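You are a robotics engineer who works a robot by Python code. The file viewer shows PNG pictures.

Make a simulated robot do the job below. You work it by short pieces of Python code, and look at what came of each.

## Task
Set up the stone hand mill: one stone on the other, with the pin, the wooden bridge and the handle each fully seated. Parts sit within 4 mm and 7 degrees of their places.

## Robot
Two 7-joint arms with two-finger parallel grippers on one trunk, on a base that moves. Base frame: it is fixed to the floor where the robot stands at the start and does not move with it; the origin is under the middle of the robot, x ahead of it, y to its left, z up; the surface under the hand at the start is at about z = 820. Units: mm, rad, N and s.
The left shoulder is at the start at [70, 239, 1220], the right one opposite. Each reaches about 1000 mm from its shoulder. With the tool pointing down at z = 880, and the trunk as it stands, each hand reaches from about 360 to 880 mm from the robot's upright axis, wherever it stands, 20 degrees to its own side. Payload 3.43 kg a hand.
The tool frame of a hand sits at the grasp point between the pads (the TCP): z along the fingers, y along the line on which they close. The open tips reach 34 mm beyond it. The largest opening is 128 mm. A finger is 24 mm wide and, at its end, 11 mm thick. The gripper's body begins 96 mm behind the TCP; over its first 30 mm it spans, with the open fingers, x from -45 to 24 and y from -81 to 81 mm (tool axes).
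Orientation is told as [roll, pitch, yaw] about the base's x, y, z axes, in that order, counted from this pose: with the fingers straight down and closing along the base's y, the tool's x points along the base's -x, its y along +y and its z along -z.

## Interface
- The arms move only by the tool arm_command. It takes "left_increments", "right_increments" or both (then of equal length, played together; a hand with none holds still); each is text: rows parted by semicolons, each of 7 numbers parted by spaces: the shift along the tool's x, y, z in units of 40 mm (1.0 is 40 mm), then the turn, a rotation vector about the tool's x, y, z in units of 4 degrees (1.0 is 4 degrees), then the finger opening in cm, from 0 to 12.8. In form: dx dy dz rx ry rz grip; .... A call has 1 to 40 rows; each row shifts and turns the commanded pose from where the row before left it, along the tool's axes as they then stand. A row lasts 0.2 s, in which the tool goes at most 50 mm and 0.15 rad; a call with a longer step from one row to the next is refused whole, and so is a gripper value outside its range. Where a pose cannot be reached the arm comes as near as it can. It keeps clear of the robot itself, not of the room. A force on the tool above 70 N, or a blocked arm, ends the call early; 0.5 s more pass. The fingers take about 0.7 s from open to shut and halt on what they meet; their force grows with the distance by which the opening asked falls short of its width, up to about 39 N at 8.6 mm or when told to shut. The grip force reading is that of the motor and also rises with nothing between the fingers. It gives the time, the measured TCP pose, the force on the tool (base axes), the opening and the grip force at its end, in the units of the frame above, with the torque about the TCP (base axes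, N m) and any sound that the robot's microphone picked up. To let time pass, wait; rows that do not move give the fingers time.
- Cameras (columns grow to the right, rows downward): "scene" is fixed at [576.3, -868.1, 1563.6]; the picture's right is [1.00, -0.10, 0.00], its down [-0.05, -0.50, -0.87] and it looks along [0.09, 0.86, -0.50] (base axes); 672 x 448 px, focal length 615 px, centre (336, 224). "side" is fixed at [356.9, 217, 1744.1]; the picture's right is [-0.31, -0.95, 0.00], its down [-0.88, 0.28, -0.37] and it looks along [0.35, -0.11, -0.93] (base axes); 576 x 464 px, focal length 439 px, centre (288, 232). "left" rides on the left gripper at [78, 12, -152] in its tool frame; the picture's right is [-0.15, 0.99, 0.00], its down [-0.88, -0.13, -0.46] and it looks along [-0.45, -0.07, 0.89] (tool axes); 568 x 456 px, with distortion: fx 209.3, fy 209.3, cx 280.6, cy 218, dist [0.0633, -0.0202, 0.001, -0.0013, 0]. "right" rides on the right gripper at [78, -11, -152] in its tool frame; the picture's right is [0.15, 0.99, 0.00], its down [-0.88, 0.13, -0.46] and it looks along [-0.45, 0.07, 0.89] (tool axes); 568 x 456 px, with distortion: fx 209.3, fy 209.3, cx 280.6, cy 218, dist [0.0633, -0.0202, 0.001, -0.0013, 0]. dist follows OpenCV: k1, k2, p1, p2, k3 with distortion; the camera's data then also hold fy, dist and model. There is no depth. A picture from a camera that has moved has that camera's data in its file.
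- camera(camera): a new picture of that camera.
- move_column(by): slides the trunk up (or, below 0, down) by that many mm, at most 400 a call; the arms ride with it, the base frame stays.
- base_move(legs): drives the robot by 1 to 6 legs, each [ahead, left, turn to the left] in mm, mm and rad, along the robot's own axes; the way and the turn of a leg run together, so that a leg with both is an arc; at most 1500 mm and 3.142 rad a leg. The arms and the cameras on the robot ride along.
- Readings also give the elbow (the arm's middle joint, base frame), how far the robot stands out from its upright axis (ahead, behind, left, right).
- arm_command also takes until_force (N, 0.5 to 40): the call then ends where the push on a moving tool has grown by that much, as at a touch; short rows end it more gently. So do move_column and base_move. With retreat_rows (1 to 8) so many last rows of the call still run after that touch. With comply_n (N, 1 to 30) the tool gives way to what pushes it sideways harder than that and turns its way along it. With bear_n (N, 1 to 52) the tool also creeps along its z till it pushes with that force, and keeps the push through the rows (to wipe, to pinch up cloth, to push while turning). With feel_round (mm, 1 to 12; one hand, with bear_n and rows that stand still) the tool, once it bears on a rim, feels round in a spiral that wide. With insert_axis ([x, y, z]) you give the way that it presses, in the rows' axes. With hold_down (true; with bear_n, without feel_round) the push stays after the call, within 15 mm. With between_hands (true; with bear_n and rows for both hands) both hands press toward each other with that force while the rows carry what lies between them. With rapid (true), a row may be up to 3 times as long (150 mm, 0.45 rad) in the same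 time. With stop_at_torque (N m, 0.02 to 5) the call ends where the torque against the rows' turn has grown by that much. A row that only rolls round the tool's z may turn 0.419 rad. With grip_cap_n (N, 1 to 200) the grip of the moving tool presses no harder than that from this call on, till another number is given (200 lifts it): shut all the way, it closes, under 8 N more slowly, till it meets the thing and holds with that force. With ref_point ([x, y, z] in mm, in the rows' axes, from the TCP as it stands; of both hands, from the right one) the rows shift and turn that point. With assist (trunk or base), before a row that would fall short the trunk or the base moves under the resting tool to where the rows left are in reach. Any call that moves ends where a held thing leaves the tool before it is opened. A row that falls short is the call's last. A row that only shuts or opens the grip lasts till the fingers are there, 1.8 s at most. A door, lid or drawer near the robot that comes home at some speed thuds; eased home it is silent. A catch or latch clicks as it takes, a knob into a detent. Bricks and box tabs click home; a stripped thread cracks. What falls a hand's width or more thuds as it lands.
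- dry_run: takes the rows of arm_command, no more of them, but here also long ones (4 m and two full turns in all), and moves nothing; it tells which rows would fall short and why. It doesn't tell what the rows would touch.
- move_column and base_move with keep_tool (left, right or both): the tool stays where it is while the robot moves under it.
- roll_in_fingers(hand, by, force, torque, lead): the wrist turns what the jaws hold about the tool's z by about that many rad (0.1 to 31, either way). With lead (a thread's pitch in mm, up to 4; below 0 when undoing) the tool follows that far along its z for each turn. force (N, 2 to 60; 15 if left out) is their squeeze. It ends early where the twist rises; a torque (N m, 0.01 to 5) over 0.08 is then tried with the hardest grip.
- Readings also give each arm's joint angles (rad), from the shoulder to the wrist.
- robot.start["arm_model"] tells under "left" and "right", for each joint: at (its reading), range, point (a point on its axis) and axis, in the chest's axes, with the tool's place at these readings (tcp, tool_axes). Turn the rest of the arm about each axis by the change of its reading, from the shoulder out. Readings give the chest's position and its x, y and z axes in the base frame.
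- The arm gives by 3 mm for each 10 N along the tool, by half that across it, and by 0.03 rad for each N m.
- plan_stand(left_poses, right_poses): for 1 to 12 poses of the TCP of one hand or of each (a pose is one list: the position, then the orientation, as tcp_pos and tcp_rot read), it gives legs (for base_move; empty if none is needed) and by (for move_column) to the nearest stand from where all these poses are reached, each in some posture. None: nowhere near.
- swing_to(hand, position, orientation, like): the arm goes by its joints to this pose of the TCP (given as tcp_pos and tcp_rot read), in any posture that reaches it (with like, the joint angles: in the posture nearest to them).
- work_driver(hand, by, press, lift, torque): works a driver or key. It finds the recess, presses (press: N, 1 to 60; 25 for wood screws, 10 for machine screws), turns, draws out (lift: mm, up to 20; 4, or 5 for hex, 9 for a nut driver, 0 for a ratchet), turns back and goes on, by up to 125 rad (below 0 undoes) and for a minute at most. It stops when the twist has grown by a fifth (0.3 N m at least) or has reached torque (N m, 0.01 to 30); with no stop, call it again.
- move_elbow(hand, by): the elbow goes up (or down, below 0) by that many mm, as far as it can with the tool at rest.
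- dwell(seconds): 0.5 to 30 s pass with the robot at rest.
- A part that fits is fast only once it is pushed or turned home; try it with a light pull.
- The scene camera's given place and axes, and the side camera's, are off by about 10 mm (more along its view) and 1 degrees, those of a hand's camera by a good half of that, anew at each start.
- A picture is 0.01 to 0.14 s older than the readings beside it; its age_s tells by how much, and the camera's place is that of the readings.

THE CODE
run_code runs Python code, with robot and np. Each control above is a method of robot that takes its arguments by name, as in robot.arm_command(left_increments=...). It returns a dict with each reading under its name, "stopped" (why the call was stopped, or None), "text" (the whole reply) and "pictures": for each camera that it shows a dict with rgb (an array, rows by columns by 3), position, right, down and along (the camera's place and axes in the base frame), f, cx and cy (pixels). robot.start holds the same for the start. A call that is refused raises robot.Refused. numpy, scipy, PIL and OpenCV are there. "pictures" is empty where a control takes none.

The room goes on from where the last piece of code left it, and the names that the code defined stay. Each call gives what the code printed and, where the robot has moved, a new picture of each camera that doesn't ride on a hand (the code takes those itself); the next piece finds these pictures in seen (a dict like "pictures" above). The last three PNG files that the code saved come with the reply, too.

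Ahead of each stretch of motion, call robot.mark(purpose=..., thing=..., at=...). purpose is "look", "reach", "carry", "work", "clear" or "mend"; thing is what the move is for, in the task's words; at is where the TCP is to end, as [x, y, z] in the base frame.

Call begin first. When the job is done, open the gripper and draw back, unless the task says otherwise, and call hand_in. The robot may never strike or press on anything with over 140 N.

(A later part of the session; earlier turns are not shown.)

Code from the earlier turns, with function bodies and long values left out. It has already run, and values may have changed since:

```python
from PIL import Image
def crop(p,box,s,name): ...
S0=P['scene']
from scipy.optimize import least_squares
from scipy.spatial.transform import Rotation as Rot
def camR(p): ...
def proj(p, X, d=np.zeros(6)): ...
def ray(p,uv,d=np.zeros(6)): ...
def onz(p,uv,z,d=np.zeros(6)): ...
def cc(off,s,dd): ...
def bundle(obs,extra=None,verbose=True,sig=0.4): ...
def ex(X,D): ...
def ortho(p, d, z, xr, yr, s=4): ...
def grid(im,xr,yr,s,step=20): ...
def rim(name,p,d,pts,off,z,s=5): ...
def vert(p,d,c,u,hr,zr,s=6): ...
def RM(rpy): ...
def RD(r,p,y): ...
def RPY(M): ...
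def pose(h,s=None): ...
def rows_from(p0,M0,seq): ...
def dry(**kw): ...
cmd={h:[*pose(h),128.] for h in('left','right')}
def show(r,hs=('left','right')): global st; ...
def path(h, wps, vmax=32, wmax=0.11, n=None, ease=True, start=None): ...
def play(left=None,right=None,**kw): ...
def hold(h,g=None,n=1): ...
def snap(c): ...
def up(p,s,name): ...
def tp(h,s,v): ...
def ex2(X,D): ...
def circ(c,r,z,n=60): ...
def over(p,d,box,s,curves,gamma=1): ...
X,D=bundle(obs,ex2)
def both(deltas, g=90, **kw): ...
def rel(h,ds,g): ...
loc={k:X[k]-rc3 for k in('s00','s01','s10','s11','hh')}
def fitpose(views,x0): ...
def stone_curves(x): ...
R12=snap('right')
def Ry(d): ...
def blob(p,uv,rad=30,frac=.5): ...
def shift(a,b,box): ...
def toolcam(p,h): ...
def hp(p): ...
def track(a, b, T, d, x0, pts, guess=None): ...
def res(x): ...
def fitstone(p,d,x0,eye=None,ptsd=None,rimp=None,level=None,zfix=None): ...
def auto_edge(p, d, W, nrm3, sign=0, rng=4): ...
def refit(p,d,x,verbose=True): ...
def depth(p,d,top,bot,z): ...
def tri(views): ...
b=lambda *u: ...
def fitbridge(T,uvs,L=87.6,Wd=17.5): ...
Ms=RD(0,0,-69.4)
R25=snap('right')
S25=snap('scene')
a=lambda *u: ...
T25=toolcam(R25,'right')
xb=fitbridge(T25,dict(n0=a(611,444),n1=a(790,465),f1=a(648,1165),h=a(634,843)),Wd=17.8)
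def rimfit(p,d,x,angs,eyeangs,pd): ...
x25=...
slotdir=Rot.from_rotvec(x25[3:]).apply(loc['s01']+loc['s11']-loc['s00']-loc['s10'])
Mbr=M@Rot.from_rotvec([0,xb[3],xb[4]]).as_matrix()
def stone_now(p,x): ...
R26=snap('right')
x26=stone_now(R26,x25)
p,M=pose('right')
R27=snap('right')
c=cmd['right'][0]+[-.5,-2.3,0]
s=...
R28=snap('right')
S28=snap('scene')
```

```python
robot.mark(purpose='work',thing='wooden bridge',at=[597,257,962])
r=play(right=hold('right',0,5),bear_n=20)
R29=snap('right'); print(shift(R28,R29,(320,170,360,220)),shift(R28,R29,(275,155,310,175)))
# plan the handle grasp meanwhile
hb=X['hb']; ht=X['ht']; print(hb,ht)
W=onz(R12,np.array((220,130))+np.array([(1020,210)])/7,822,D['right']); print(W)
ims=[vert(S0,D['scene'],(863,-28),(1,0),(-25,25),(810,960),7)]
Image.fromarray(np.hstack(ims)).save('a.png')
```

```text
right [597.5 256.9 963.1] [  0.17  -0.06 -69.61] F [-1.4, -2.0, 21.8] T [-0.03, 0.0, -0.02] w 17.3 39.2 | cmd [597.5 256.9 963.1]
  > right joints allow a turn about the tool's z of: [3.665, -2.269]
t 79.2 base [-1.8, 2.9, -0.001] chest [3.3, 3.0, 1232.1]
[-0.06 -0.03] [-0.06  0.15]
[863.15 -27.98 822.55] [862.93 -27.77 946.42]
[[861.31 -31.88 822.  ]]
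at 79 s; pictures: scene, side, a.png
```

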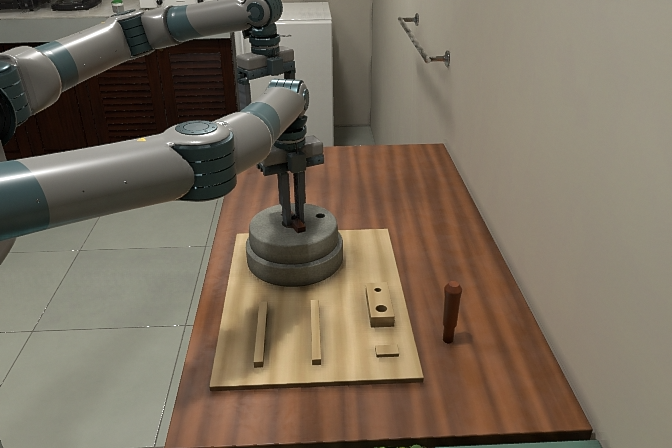

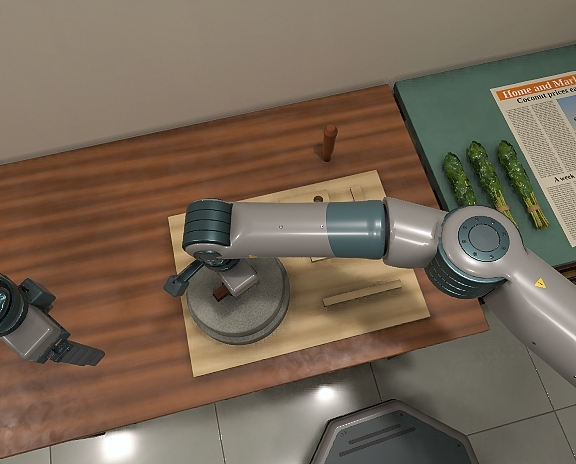

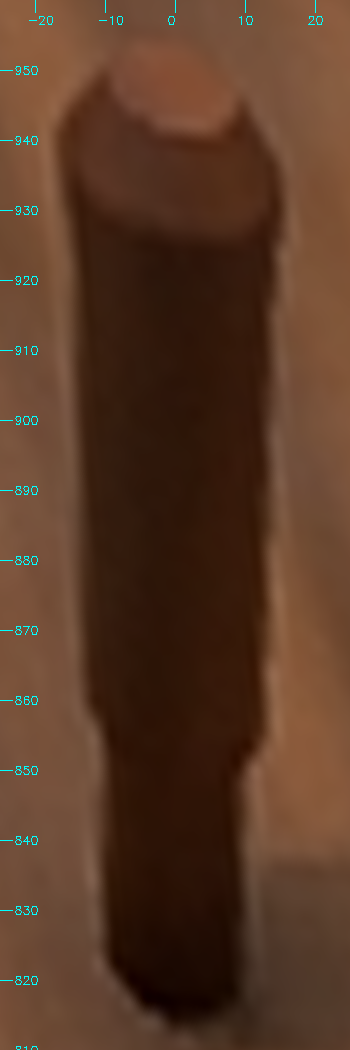

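```python
robot.mark(purpose='clear',thing='wooden bridge',at=[600,250,1005])
c=cmd['right'][0].copy(); Mq=cmd['right'][1]
r=play(right=[(c+[0,0,4],Mq,0),(c+[0,0,8],Mq,0),(c+[0,0,8],Mq,40),(c+[0,0,14],Mq,40),(c+[0,0,26],Mq,42),(c+[1,-1,40],Mq,45),(c+[3,-6,52],Mq,48)])
cmd['right'][0],cmd['right'][1]=pose('right')
R30=snap('right'); Image.fromarray(over(R30,D['right'],(195,75,375,275),6,[],.7)).save('a.png')
Mh=RD(0,-35,0); ph=np.array([863,-28.3,897.]); pre=ph-Mh[:,2]*70
Mp=RD(0,-35,20); hole=np.array([657,281.])
dry(right=[((690,120,1025),RD(0,-15,-40),60),((775,-15,1005),RD(0,-32,-4),70),(pre,Mh,70),(ph,Mh,70),(ph+[0,0,60],Mh,0),((790,120,1030),RD(0,-35,8),0),(np.r_[hole,1020],Mp,0),(np.r_[hole,965],Mp,0),(np.r_[hole,965]-Mp[:,2]*100,Mp,70)])
```

```text
right [ 598.5  251.2 1007.6] [ -0.06  -0.06 -69.56] F [-0.2, -0.7, -1.1] T [0.01, -0.02, 0.0] w 48.2 0.0 | cmd [ 600.5  250.9 1015.1]
  > right joints allow a turn about the tool's z of: [3.665, -2.269]
t 81.4 base [-1.8, 2.9, -0.001] chest [4.9, 3.2, 1230.1]
every row is in reach
at 81 s; pictures: scene, side, a.png
```

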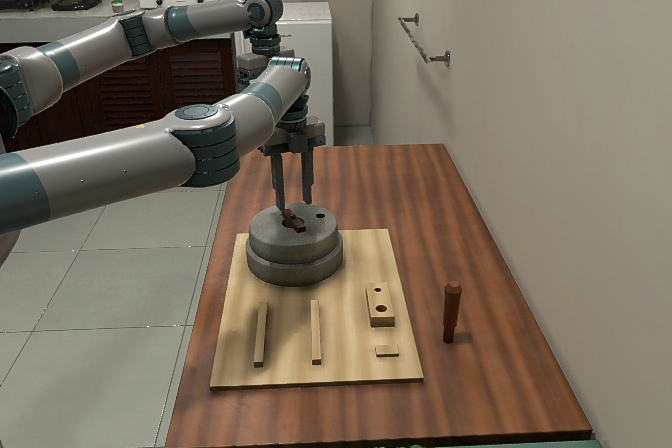

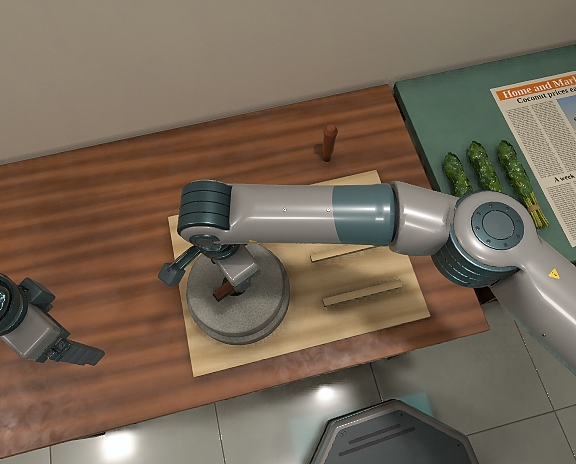

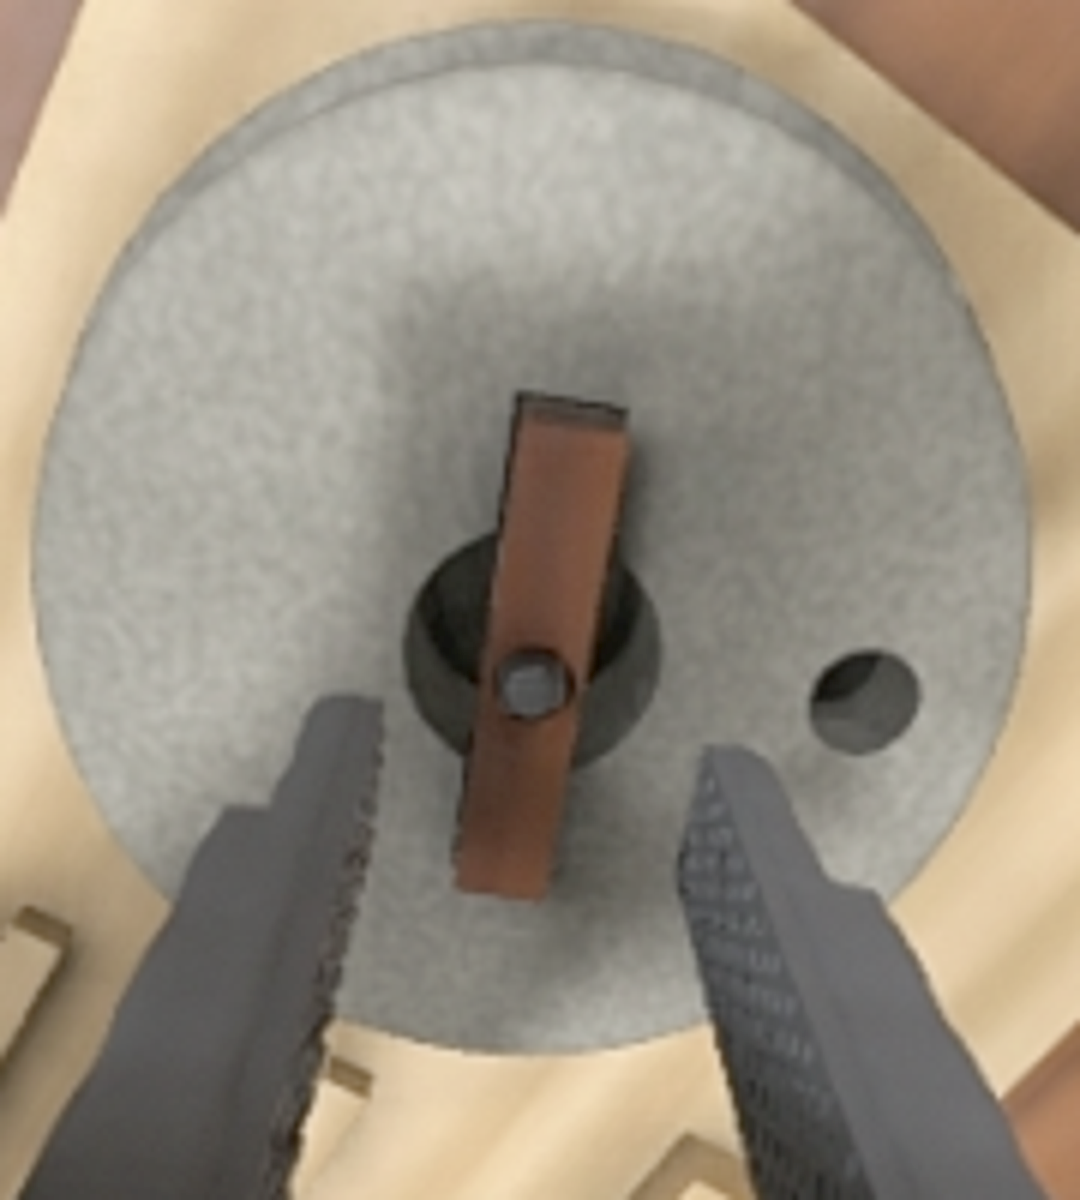

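```python
robot.mark(purpose='reach',thing='handle',at=ph.tolist())
r=play(right=path('right',[((690,120,1022),RD(0,-15,-40),60),((772,-14,1005),RD(0,-31,-5),70),(pre,Mh,70)],vmax=30))
R31=snap('right'); Image.fromarray(over(R31,D['right'],(205,115,365,295),7,[circ(ph,9.5,822),circ(ph,12.5,856),circ(ph,15,937),circ(ph,9,946.4)],.7)).save('a.png')
S31=snap('scene'); crop(S31,(380,220,490,360),9,'b.png'); print(r['right_joint angles'])
```

```text
right [824.2 -28.  953. ] [  0.23 -34.84   0.06] F [0.7, -0.3, 0.3] T [-0.02, -0.01, -0.01] w 70.1 0.0 | cmd [822.85 -28.3  954.34]
  > right joints allow a turn about the tool's z of: [5.411, -1.222]
t 85.0 base [-1.8, 2.9, -0.001] chest [5.4, 2.0, 1225.0]
[1.595, 0.213, -1.841, 1.283, -2.072, 1.07, -1.862]
at 85 s; pictures: scene, side, a.png, b.png
```

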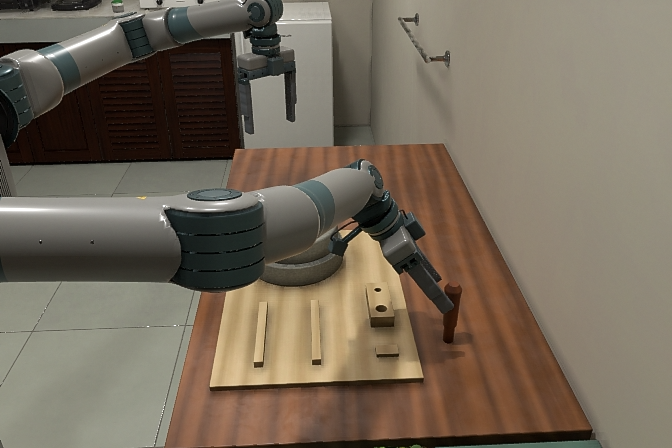

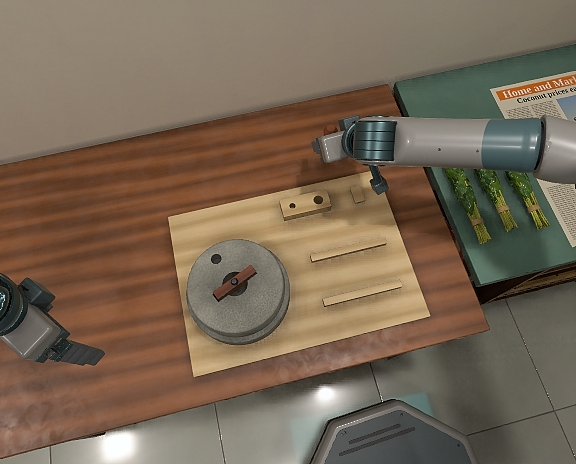

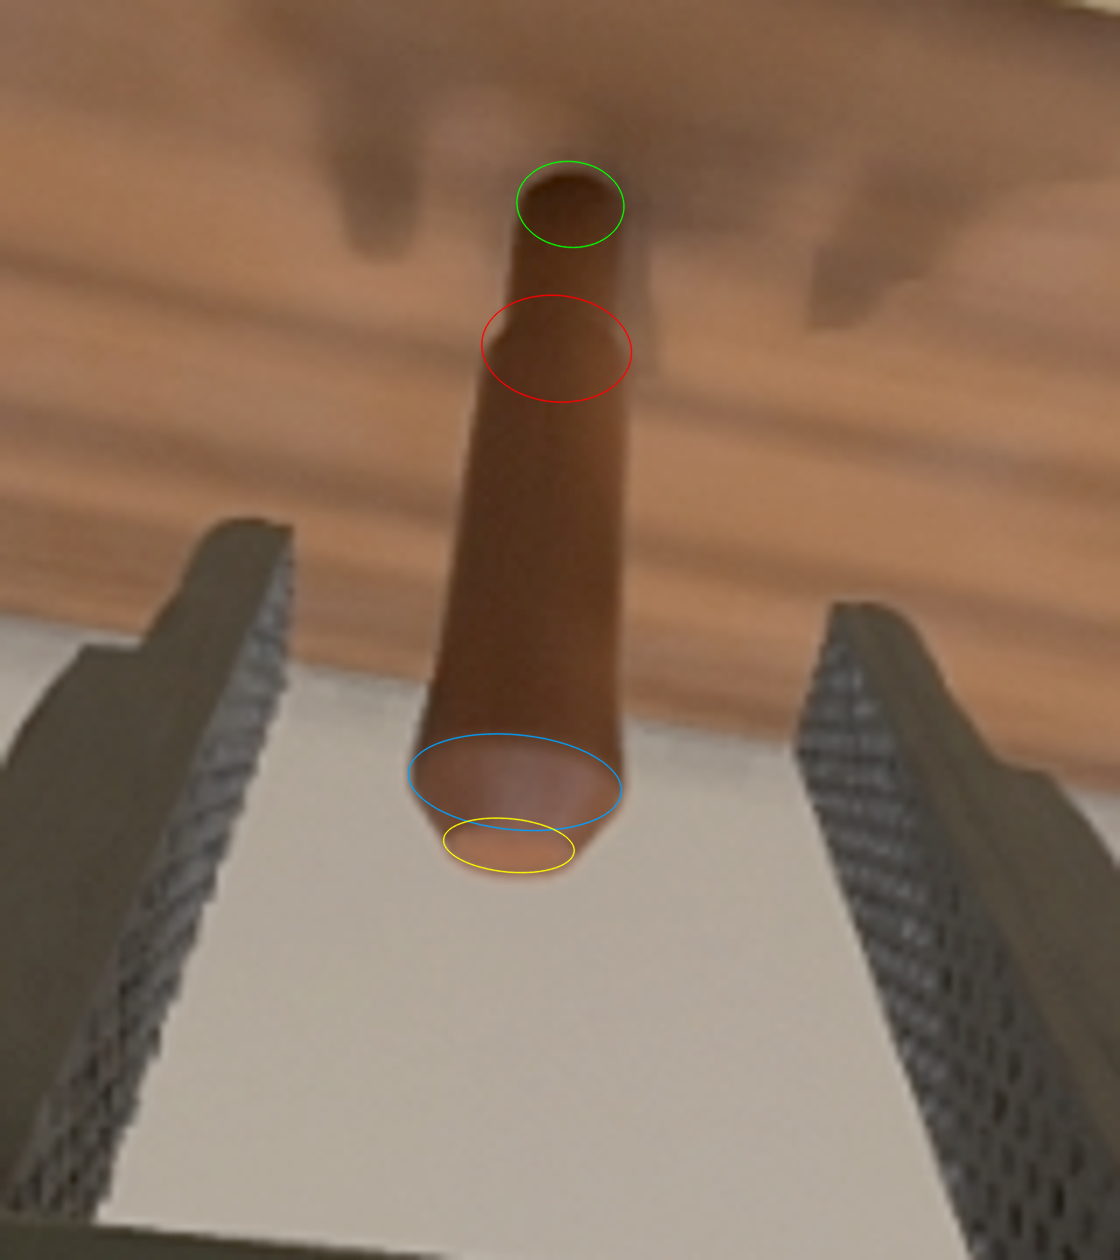

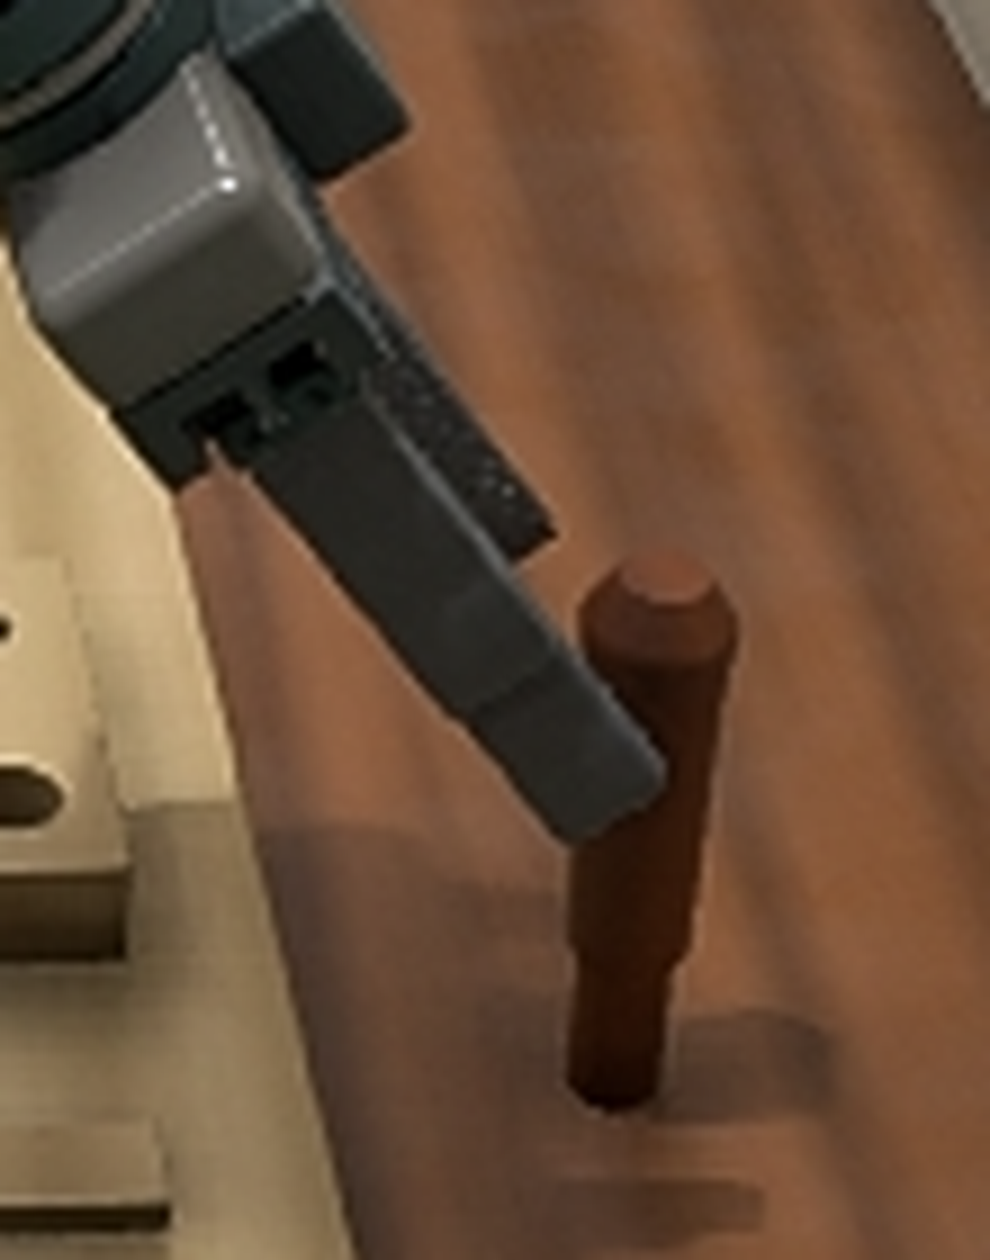

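```python
tg=ph+[-.6,-.4,1]
r=play(right=path('right',[(tg,Mh,42)],vmax=16))
R32=snap('right'); Image.fromarray(over(R32,D['right'],(205,115,365,295),7,[circ(ph,9.5,822),circ(ph,12.5,856),circ(ph,15,937),circ(ph,9,946.4)],.7)).save('a.png')
```

```text
right [867.  -28.5 897.1] [ -0.17 -34.84   0.17] F [0.0, -0.5, -0.3] T [-0.02, 0.03, -0.01] w 41.4 0.0 | cmd [862.4 -28.7 898. ]
  > right joints allow a turn about the tool's z of: [5.411, -1.047]
t 87.2 base [-1.8, 2.9, -0.001] chest [5.5, 2.2, 1225.0]
at 87 s; pictures: scene, side, a.png
```

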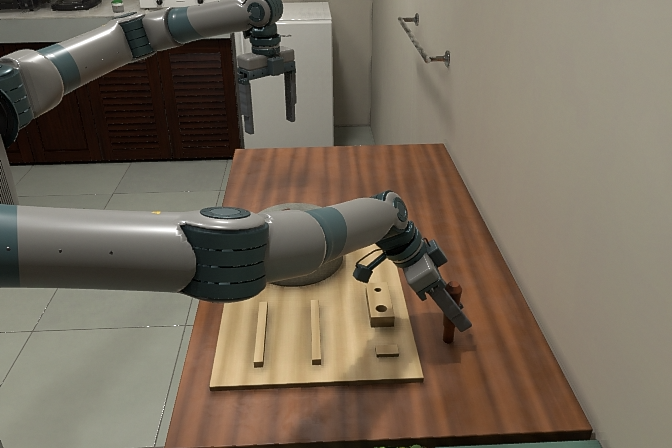

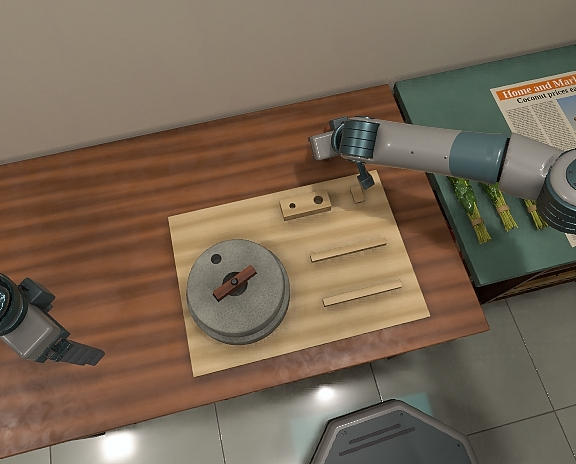

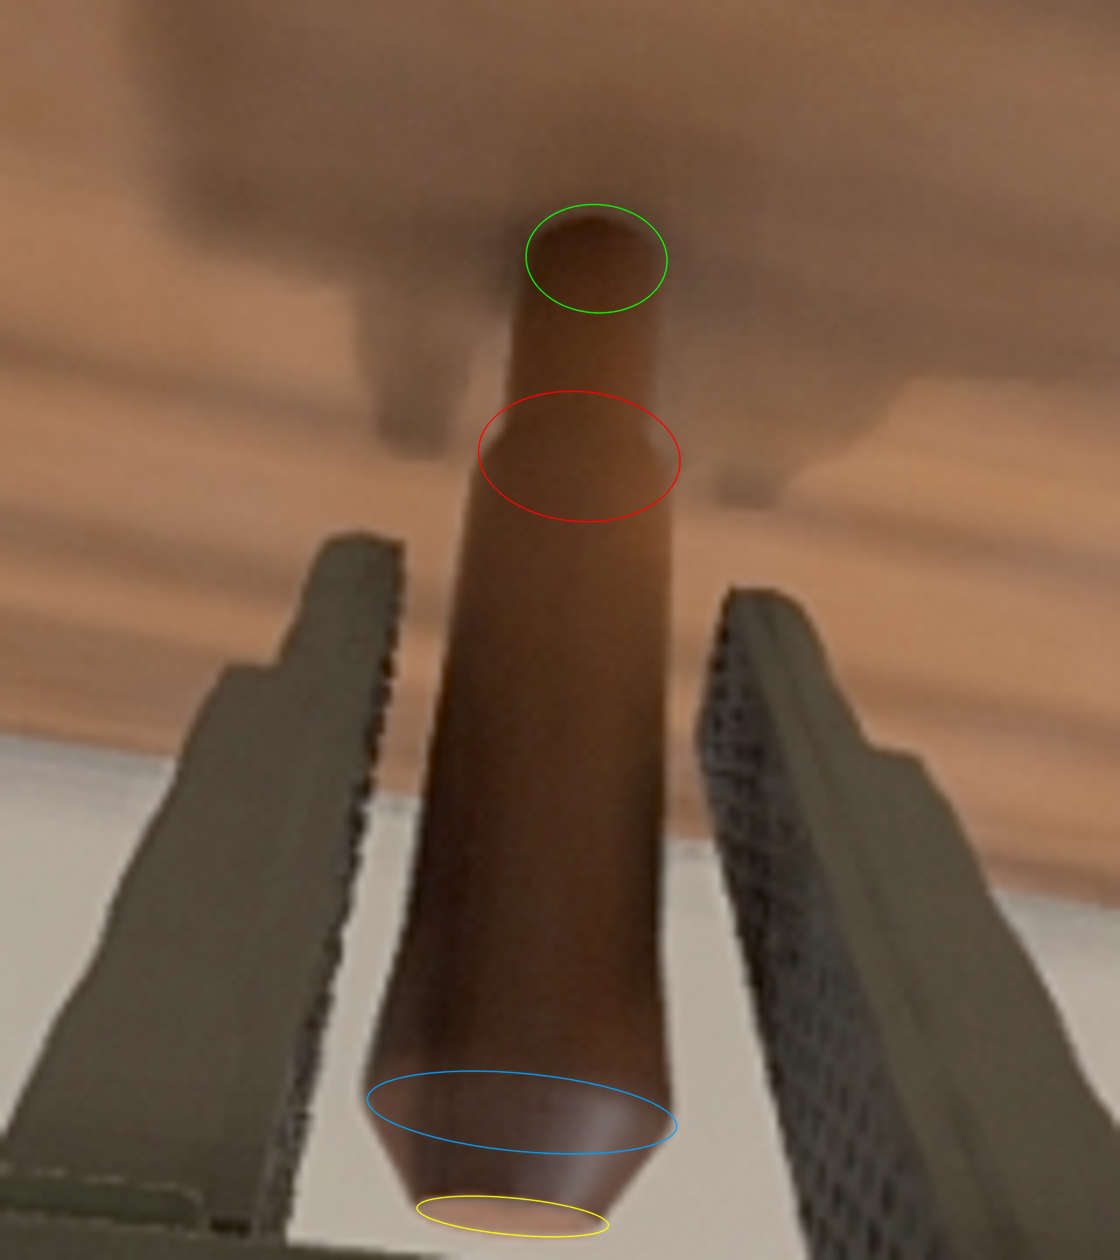

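```python
c=cmd['right'][0]+[-2.5,-.6,-.5]
r=play(right=[(c+[1,.2,0],Mh,37),(c,Mh,33),(c,Mh,29.5),(c,Mh,25),(c,Mh,0),(c,Mh,0)])
R33=snap('right'); Image.fromarray(over(R33,D['right'],(205,115,365,295),7,[circ(ph,9.5,822),circ(ph,12.5,856),circ(ph,15,937),circ(ph,9,946.4)],.7)).save('a.png')
S33=snap('scene'); Image.fromarray(over(S33,D['scene'],(410,260,490,355),11,[circ(ph,9.5,822),circ(ph,12.5,856),circ(ph,15,937),circ(ph,9,946.4)],.7)).save('b.png')
```

```text
right [863.4 -28.6 896.8] [  0.11 -34.66  -0.06] F [0.2, -0.5, 1.4] T [-0.03, 0.04, -0.02] w 28.5 38.5 | cmd [859.9 -29.3 897.5]
  > right joints allow a turn about the tool's z of: [5.411, -1.047]
t 89.1 base [-1.8, 2.9, -0.001] chest [5.3, 2.1, 1225.0]
at 89 s; pictures: scene, side, a.png, b.png
```

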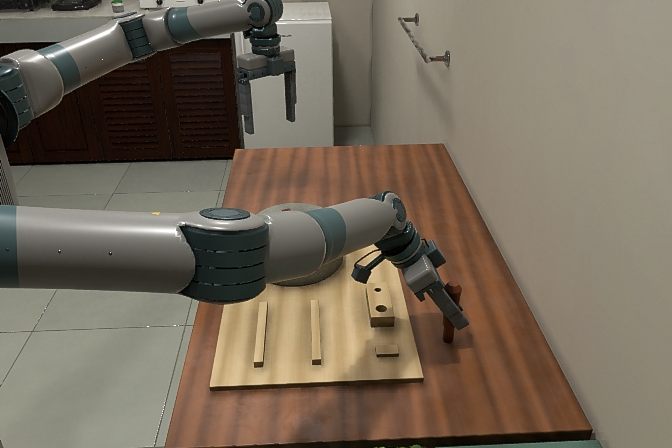

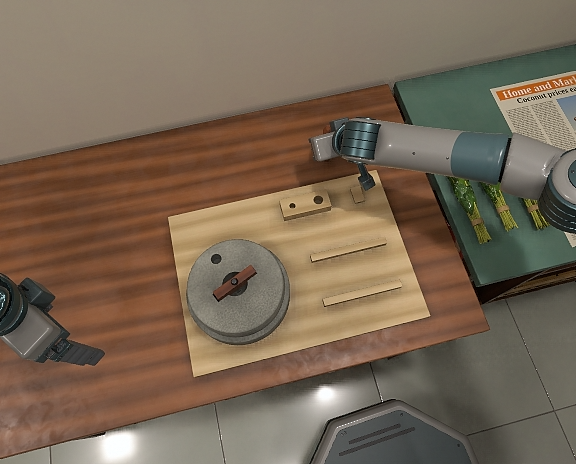

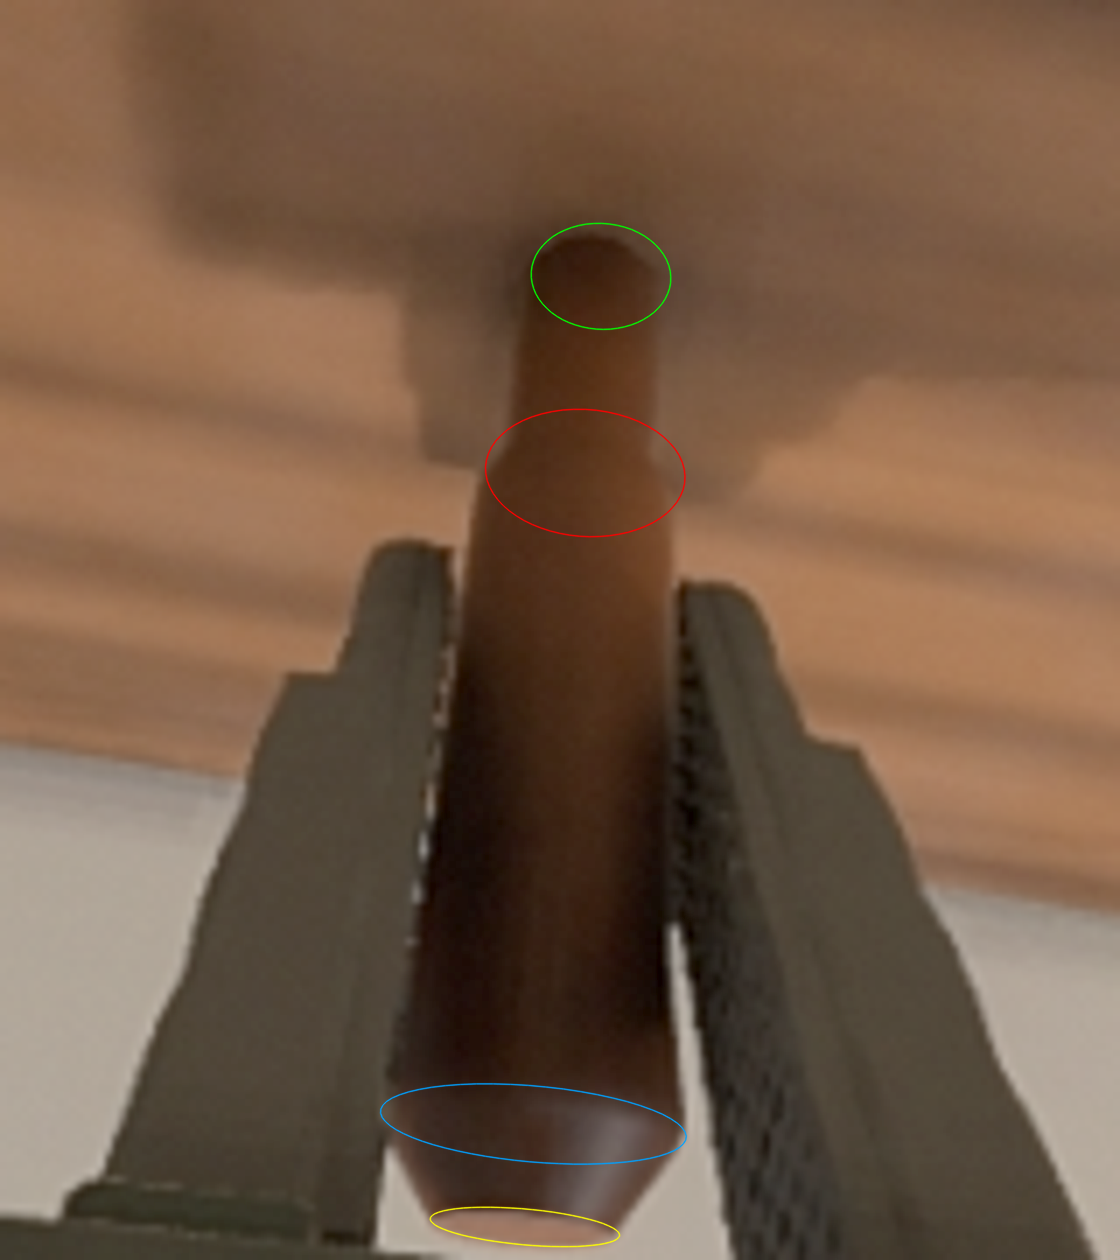

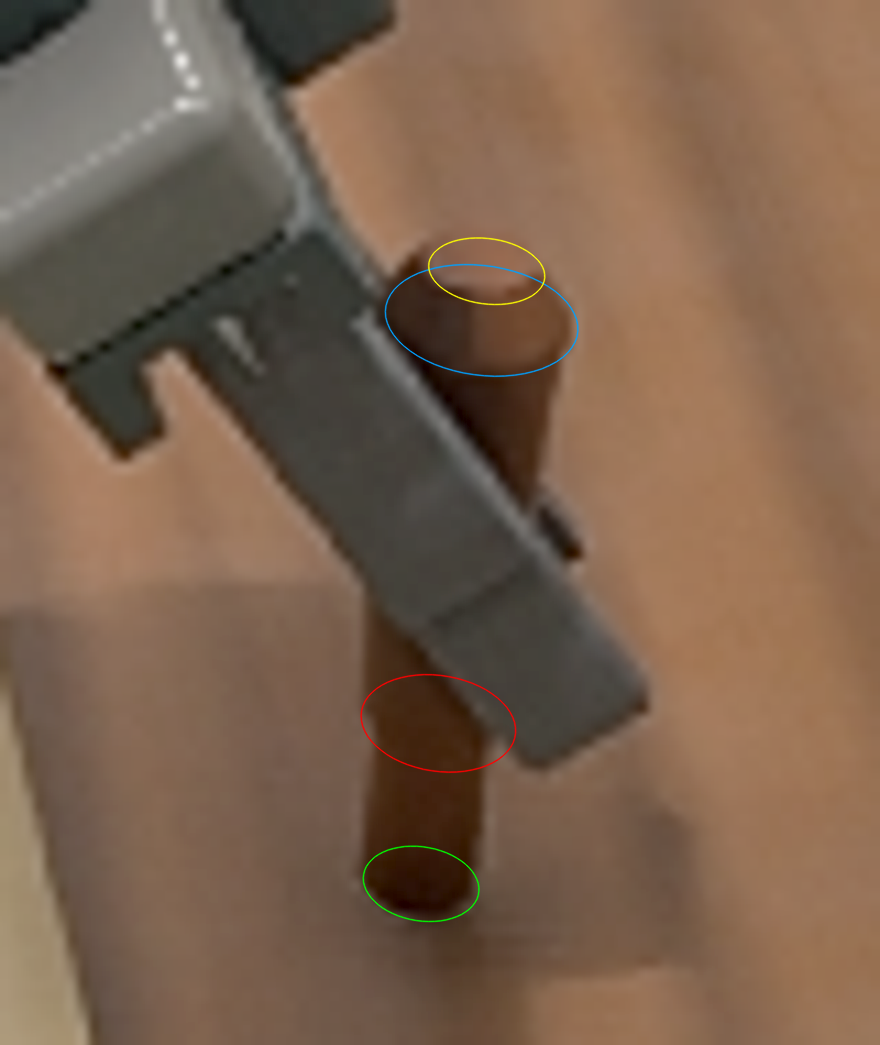

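```python
robot.mark(purpose='carry',thing='handle',at=[657,280,971])
c=cmd['right'][0].copy()
r=play(right=path('right',[(c+[-2,2,40],Mh,0),((810,70,1005),RD(0,-35,6),0),((720,200,1022),RD(0,-35,15),0),((657,280.5,1010),Mp,0)],vmax=27)+[((657,280.5,1010),Mp,0)])
R34=snap('right'); print(shift(R33,R34,(272,170,305,200)))
Image.fromarray(over(R34,D['right'],(205,105,365,305),7,[],.7)).save('a.png')
S34=snap('scene'); Image.fromarray(over(S34,D['scene'],(280,135,360,235),11,[],.7)).save('b.png'); up(R34,2,'c.png')
```

```text
right [ 659.5  281.2 1008.2] [  0.06 -34.78  20.28] F [0.0, -0.6, -0.5] T [0.02, -0.02, -0.05] w 28.5 38.4 | cmd [ 657.   280.5 1010. ]
  > right joints allow a turn about the tool's z of: [4.538, -1.222]
t 93.2 base [-1.8, 2.9, -0.001] chest [4.5, 3.7, 1223.8]
[ 2.45 -3.49]
at 93 s; pictures: scene, side, a.png, b.png, c.png
```

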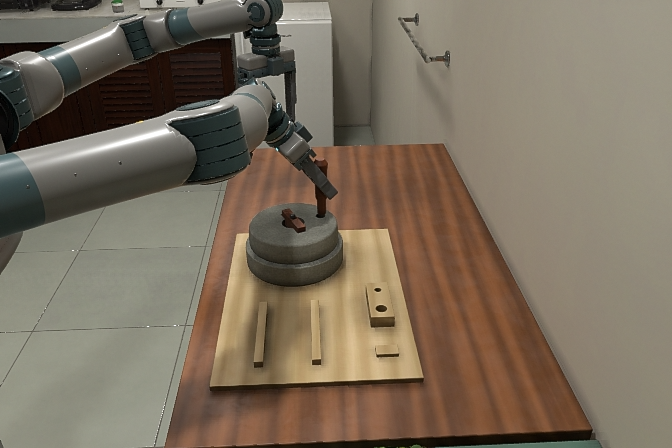

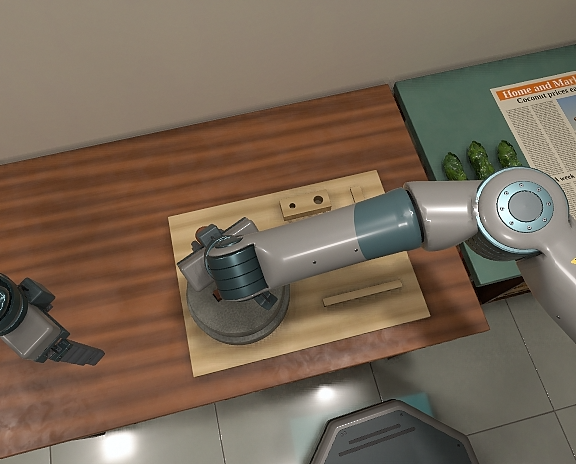

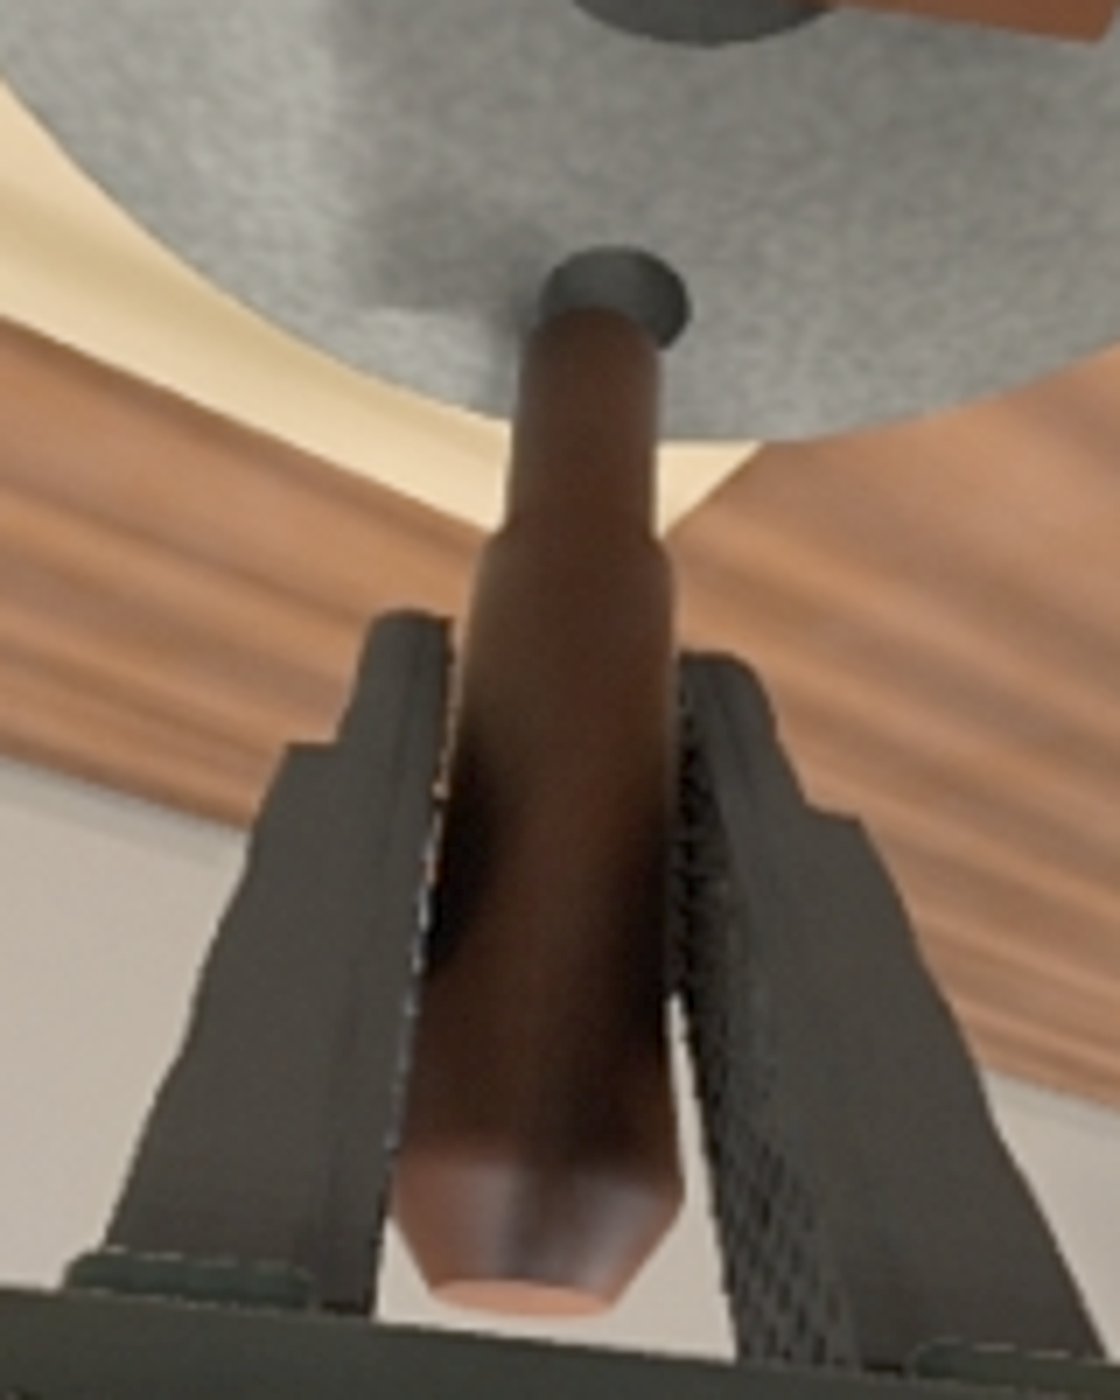

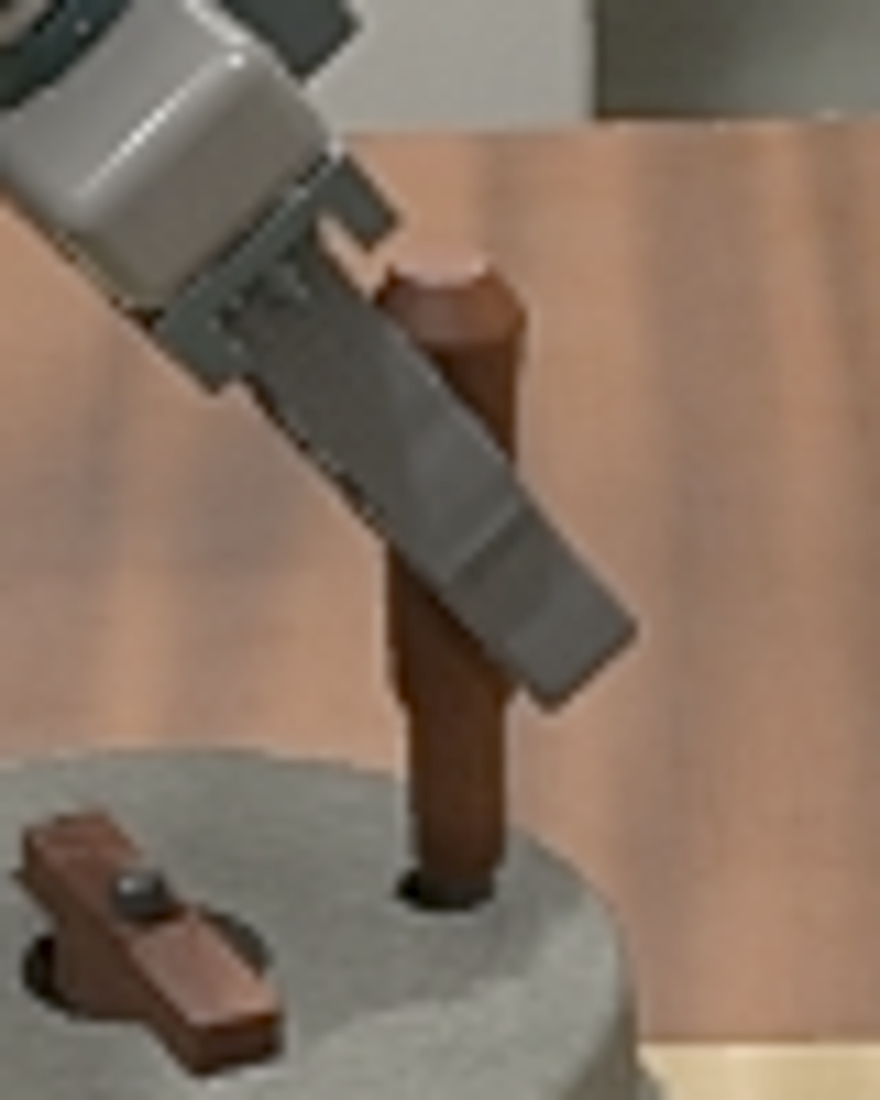

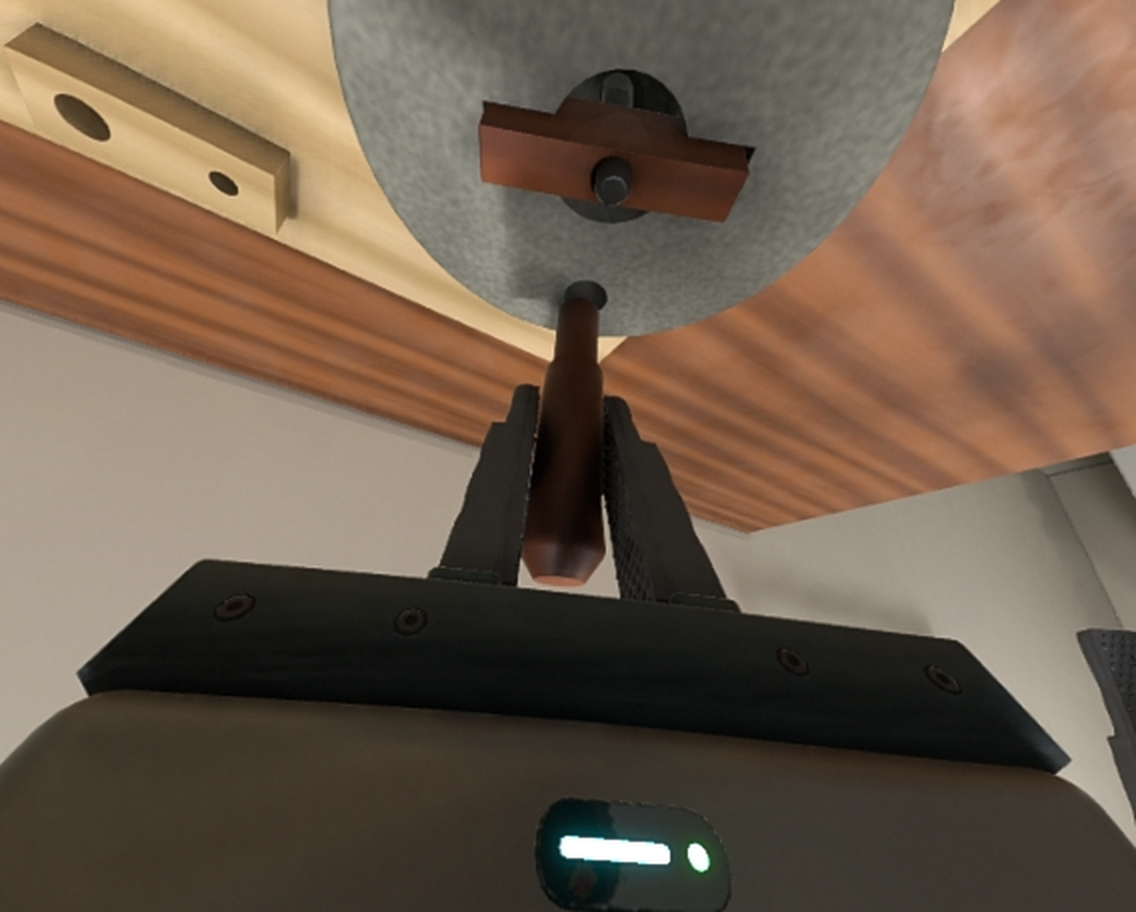

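```python
p3,M3=pose('right',R33['st'])
tip3=onz(R33,np.array((205,115))+np.array((593,279))/7,822,D['right'])[0]; kn3=onz(R33,np.array((205,115))+np.array((535,1126))/7,937,D['right'])[0]; print(tip3,kn3)
tipT=M3.T@(np.array([863.3,tip3[1],822])-p3); knT=M3.T@(np.array([863,kn3[1],937])-p3)
p,M=pose('right'); tip=p+M@tipT; kn=p+M@knT; print('tip',tip,'knob',kn)
for z in(924.5,925.5,926.5): print('hole',onz(R34,np.array((205,105))+np.array((614,303))/7,z,D['right']))
so=np.array((280,135)); sc=lambda W:(proj(S34,W,D['scene'])[0]-so)*11
print('scene pred tip',sc(tip),'hole',sc(np.array([657.5,280.4,925.5])),'knob',sc(kn))
print(onz(S34,so+np.array((446,892))/11,925.5,D['scene']))
```

```text
[863.35 -29.24 822.  ] [862.55 -28.09 937.  ]
tip [659.79 280.56 933.4 ] knob [ 658.86  281.55 1048.4 ]
hole [[659.73 282.89 924.5 ]]
hole [[658.91 282.47 925.5 ]]
hole [[658.09 282.06 926.5 ]]
scene pred tip [463.44 855.45] hole [452.6  891.95] knob [446.58 312.95]
[[656.21 280.53 925.5 ]]
at 93 s; pictures: none, as the robot has not moved
```

```python
c=cmd['right'][0]+[-2.2,1.2,0]
s=[(c+[0,0,-z],Mp,0) for z in(1,2.5,4.5,7,10,13,17,21,25,29,33,37,41,45,49,53)]
r=play(right=s,until_force=6)
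R35=snap('right'); Image.fromarray(over(R35,D['right'],(205,105,365,305),6,[],.7)).save('a.png')
S35=snap('scene'); Image.fromarray(over(S35,D['scene'],(280,145,360,245),11,[],.7)).save('b.png')
```

```text
STOPPED: stopped in row 14 (right hand): the force on the tool changed by as much as was asked; the commanded pose now lies on the row's line, as far along as the tool got
right [657.6 282.8 972.6] [ -0.06 -34.72  20.28] F [-0.1, -1.8, 1.4] T [-0.02, -0.06, 0.02] w 28.5 38.2 | cmd [657.6 282.8 972.6]
  > right joints allow a turn about the tool's z of: [5.236, -1.222]
  > stopped in row 14 (right hand): the force on the tool changed by as much as was asked; the commanded pose now lies on the row's line, as far along as the tool got
t 96.5 base [-1.8, 2.9, -0.001] chest [4.5, 3.4, 1223.7]
at 97 s; pictures: scene, side, a.png, b.png
```

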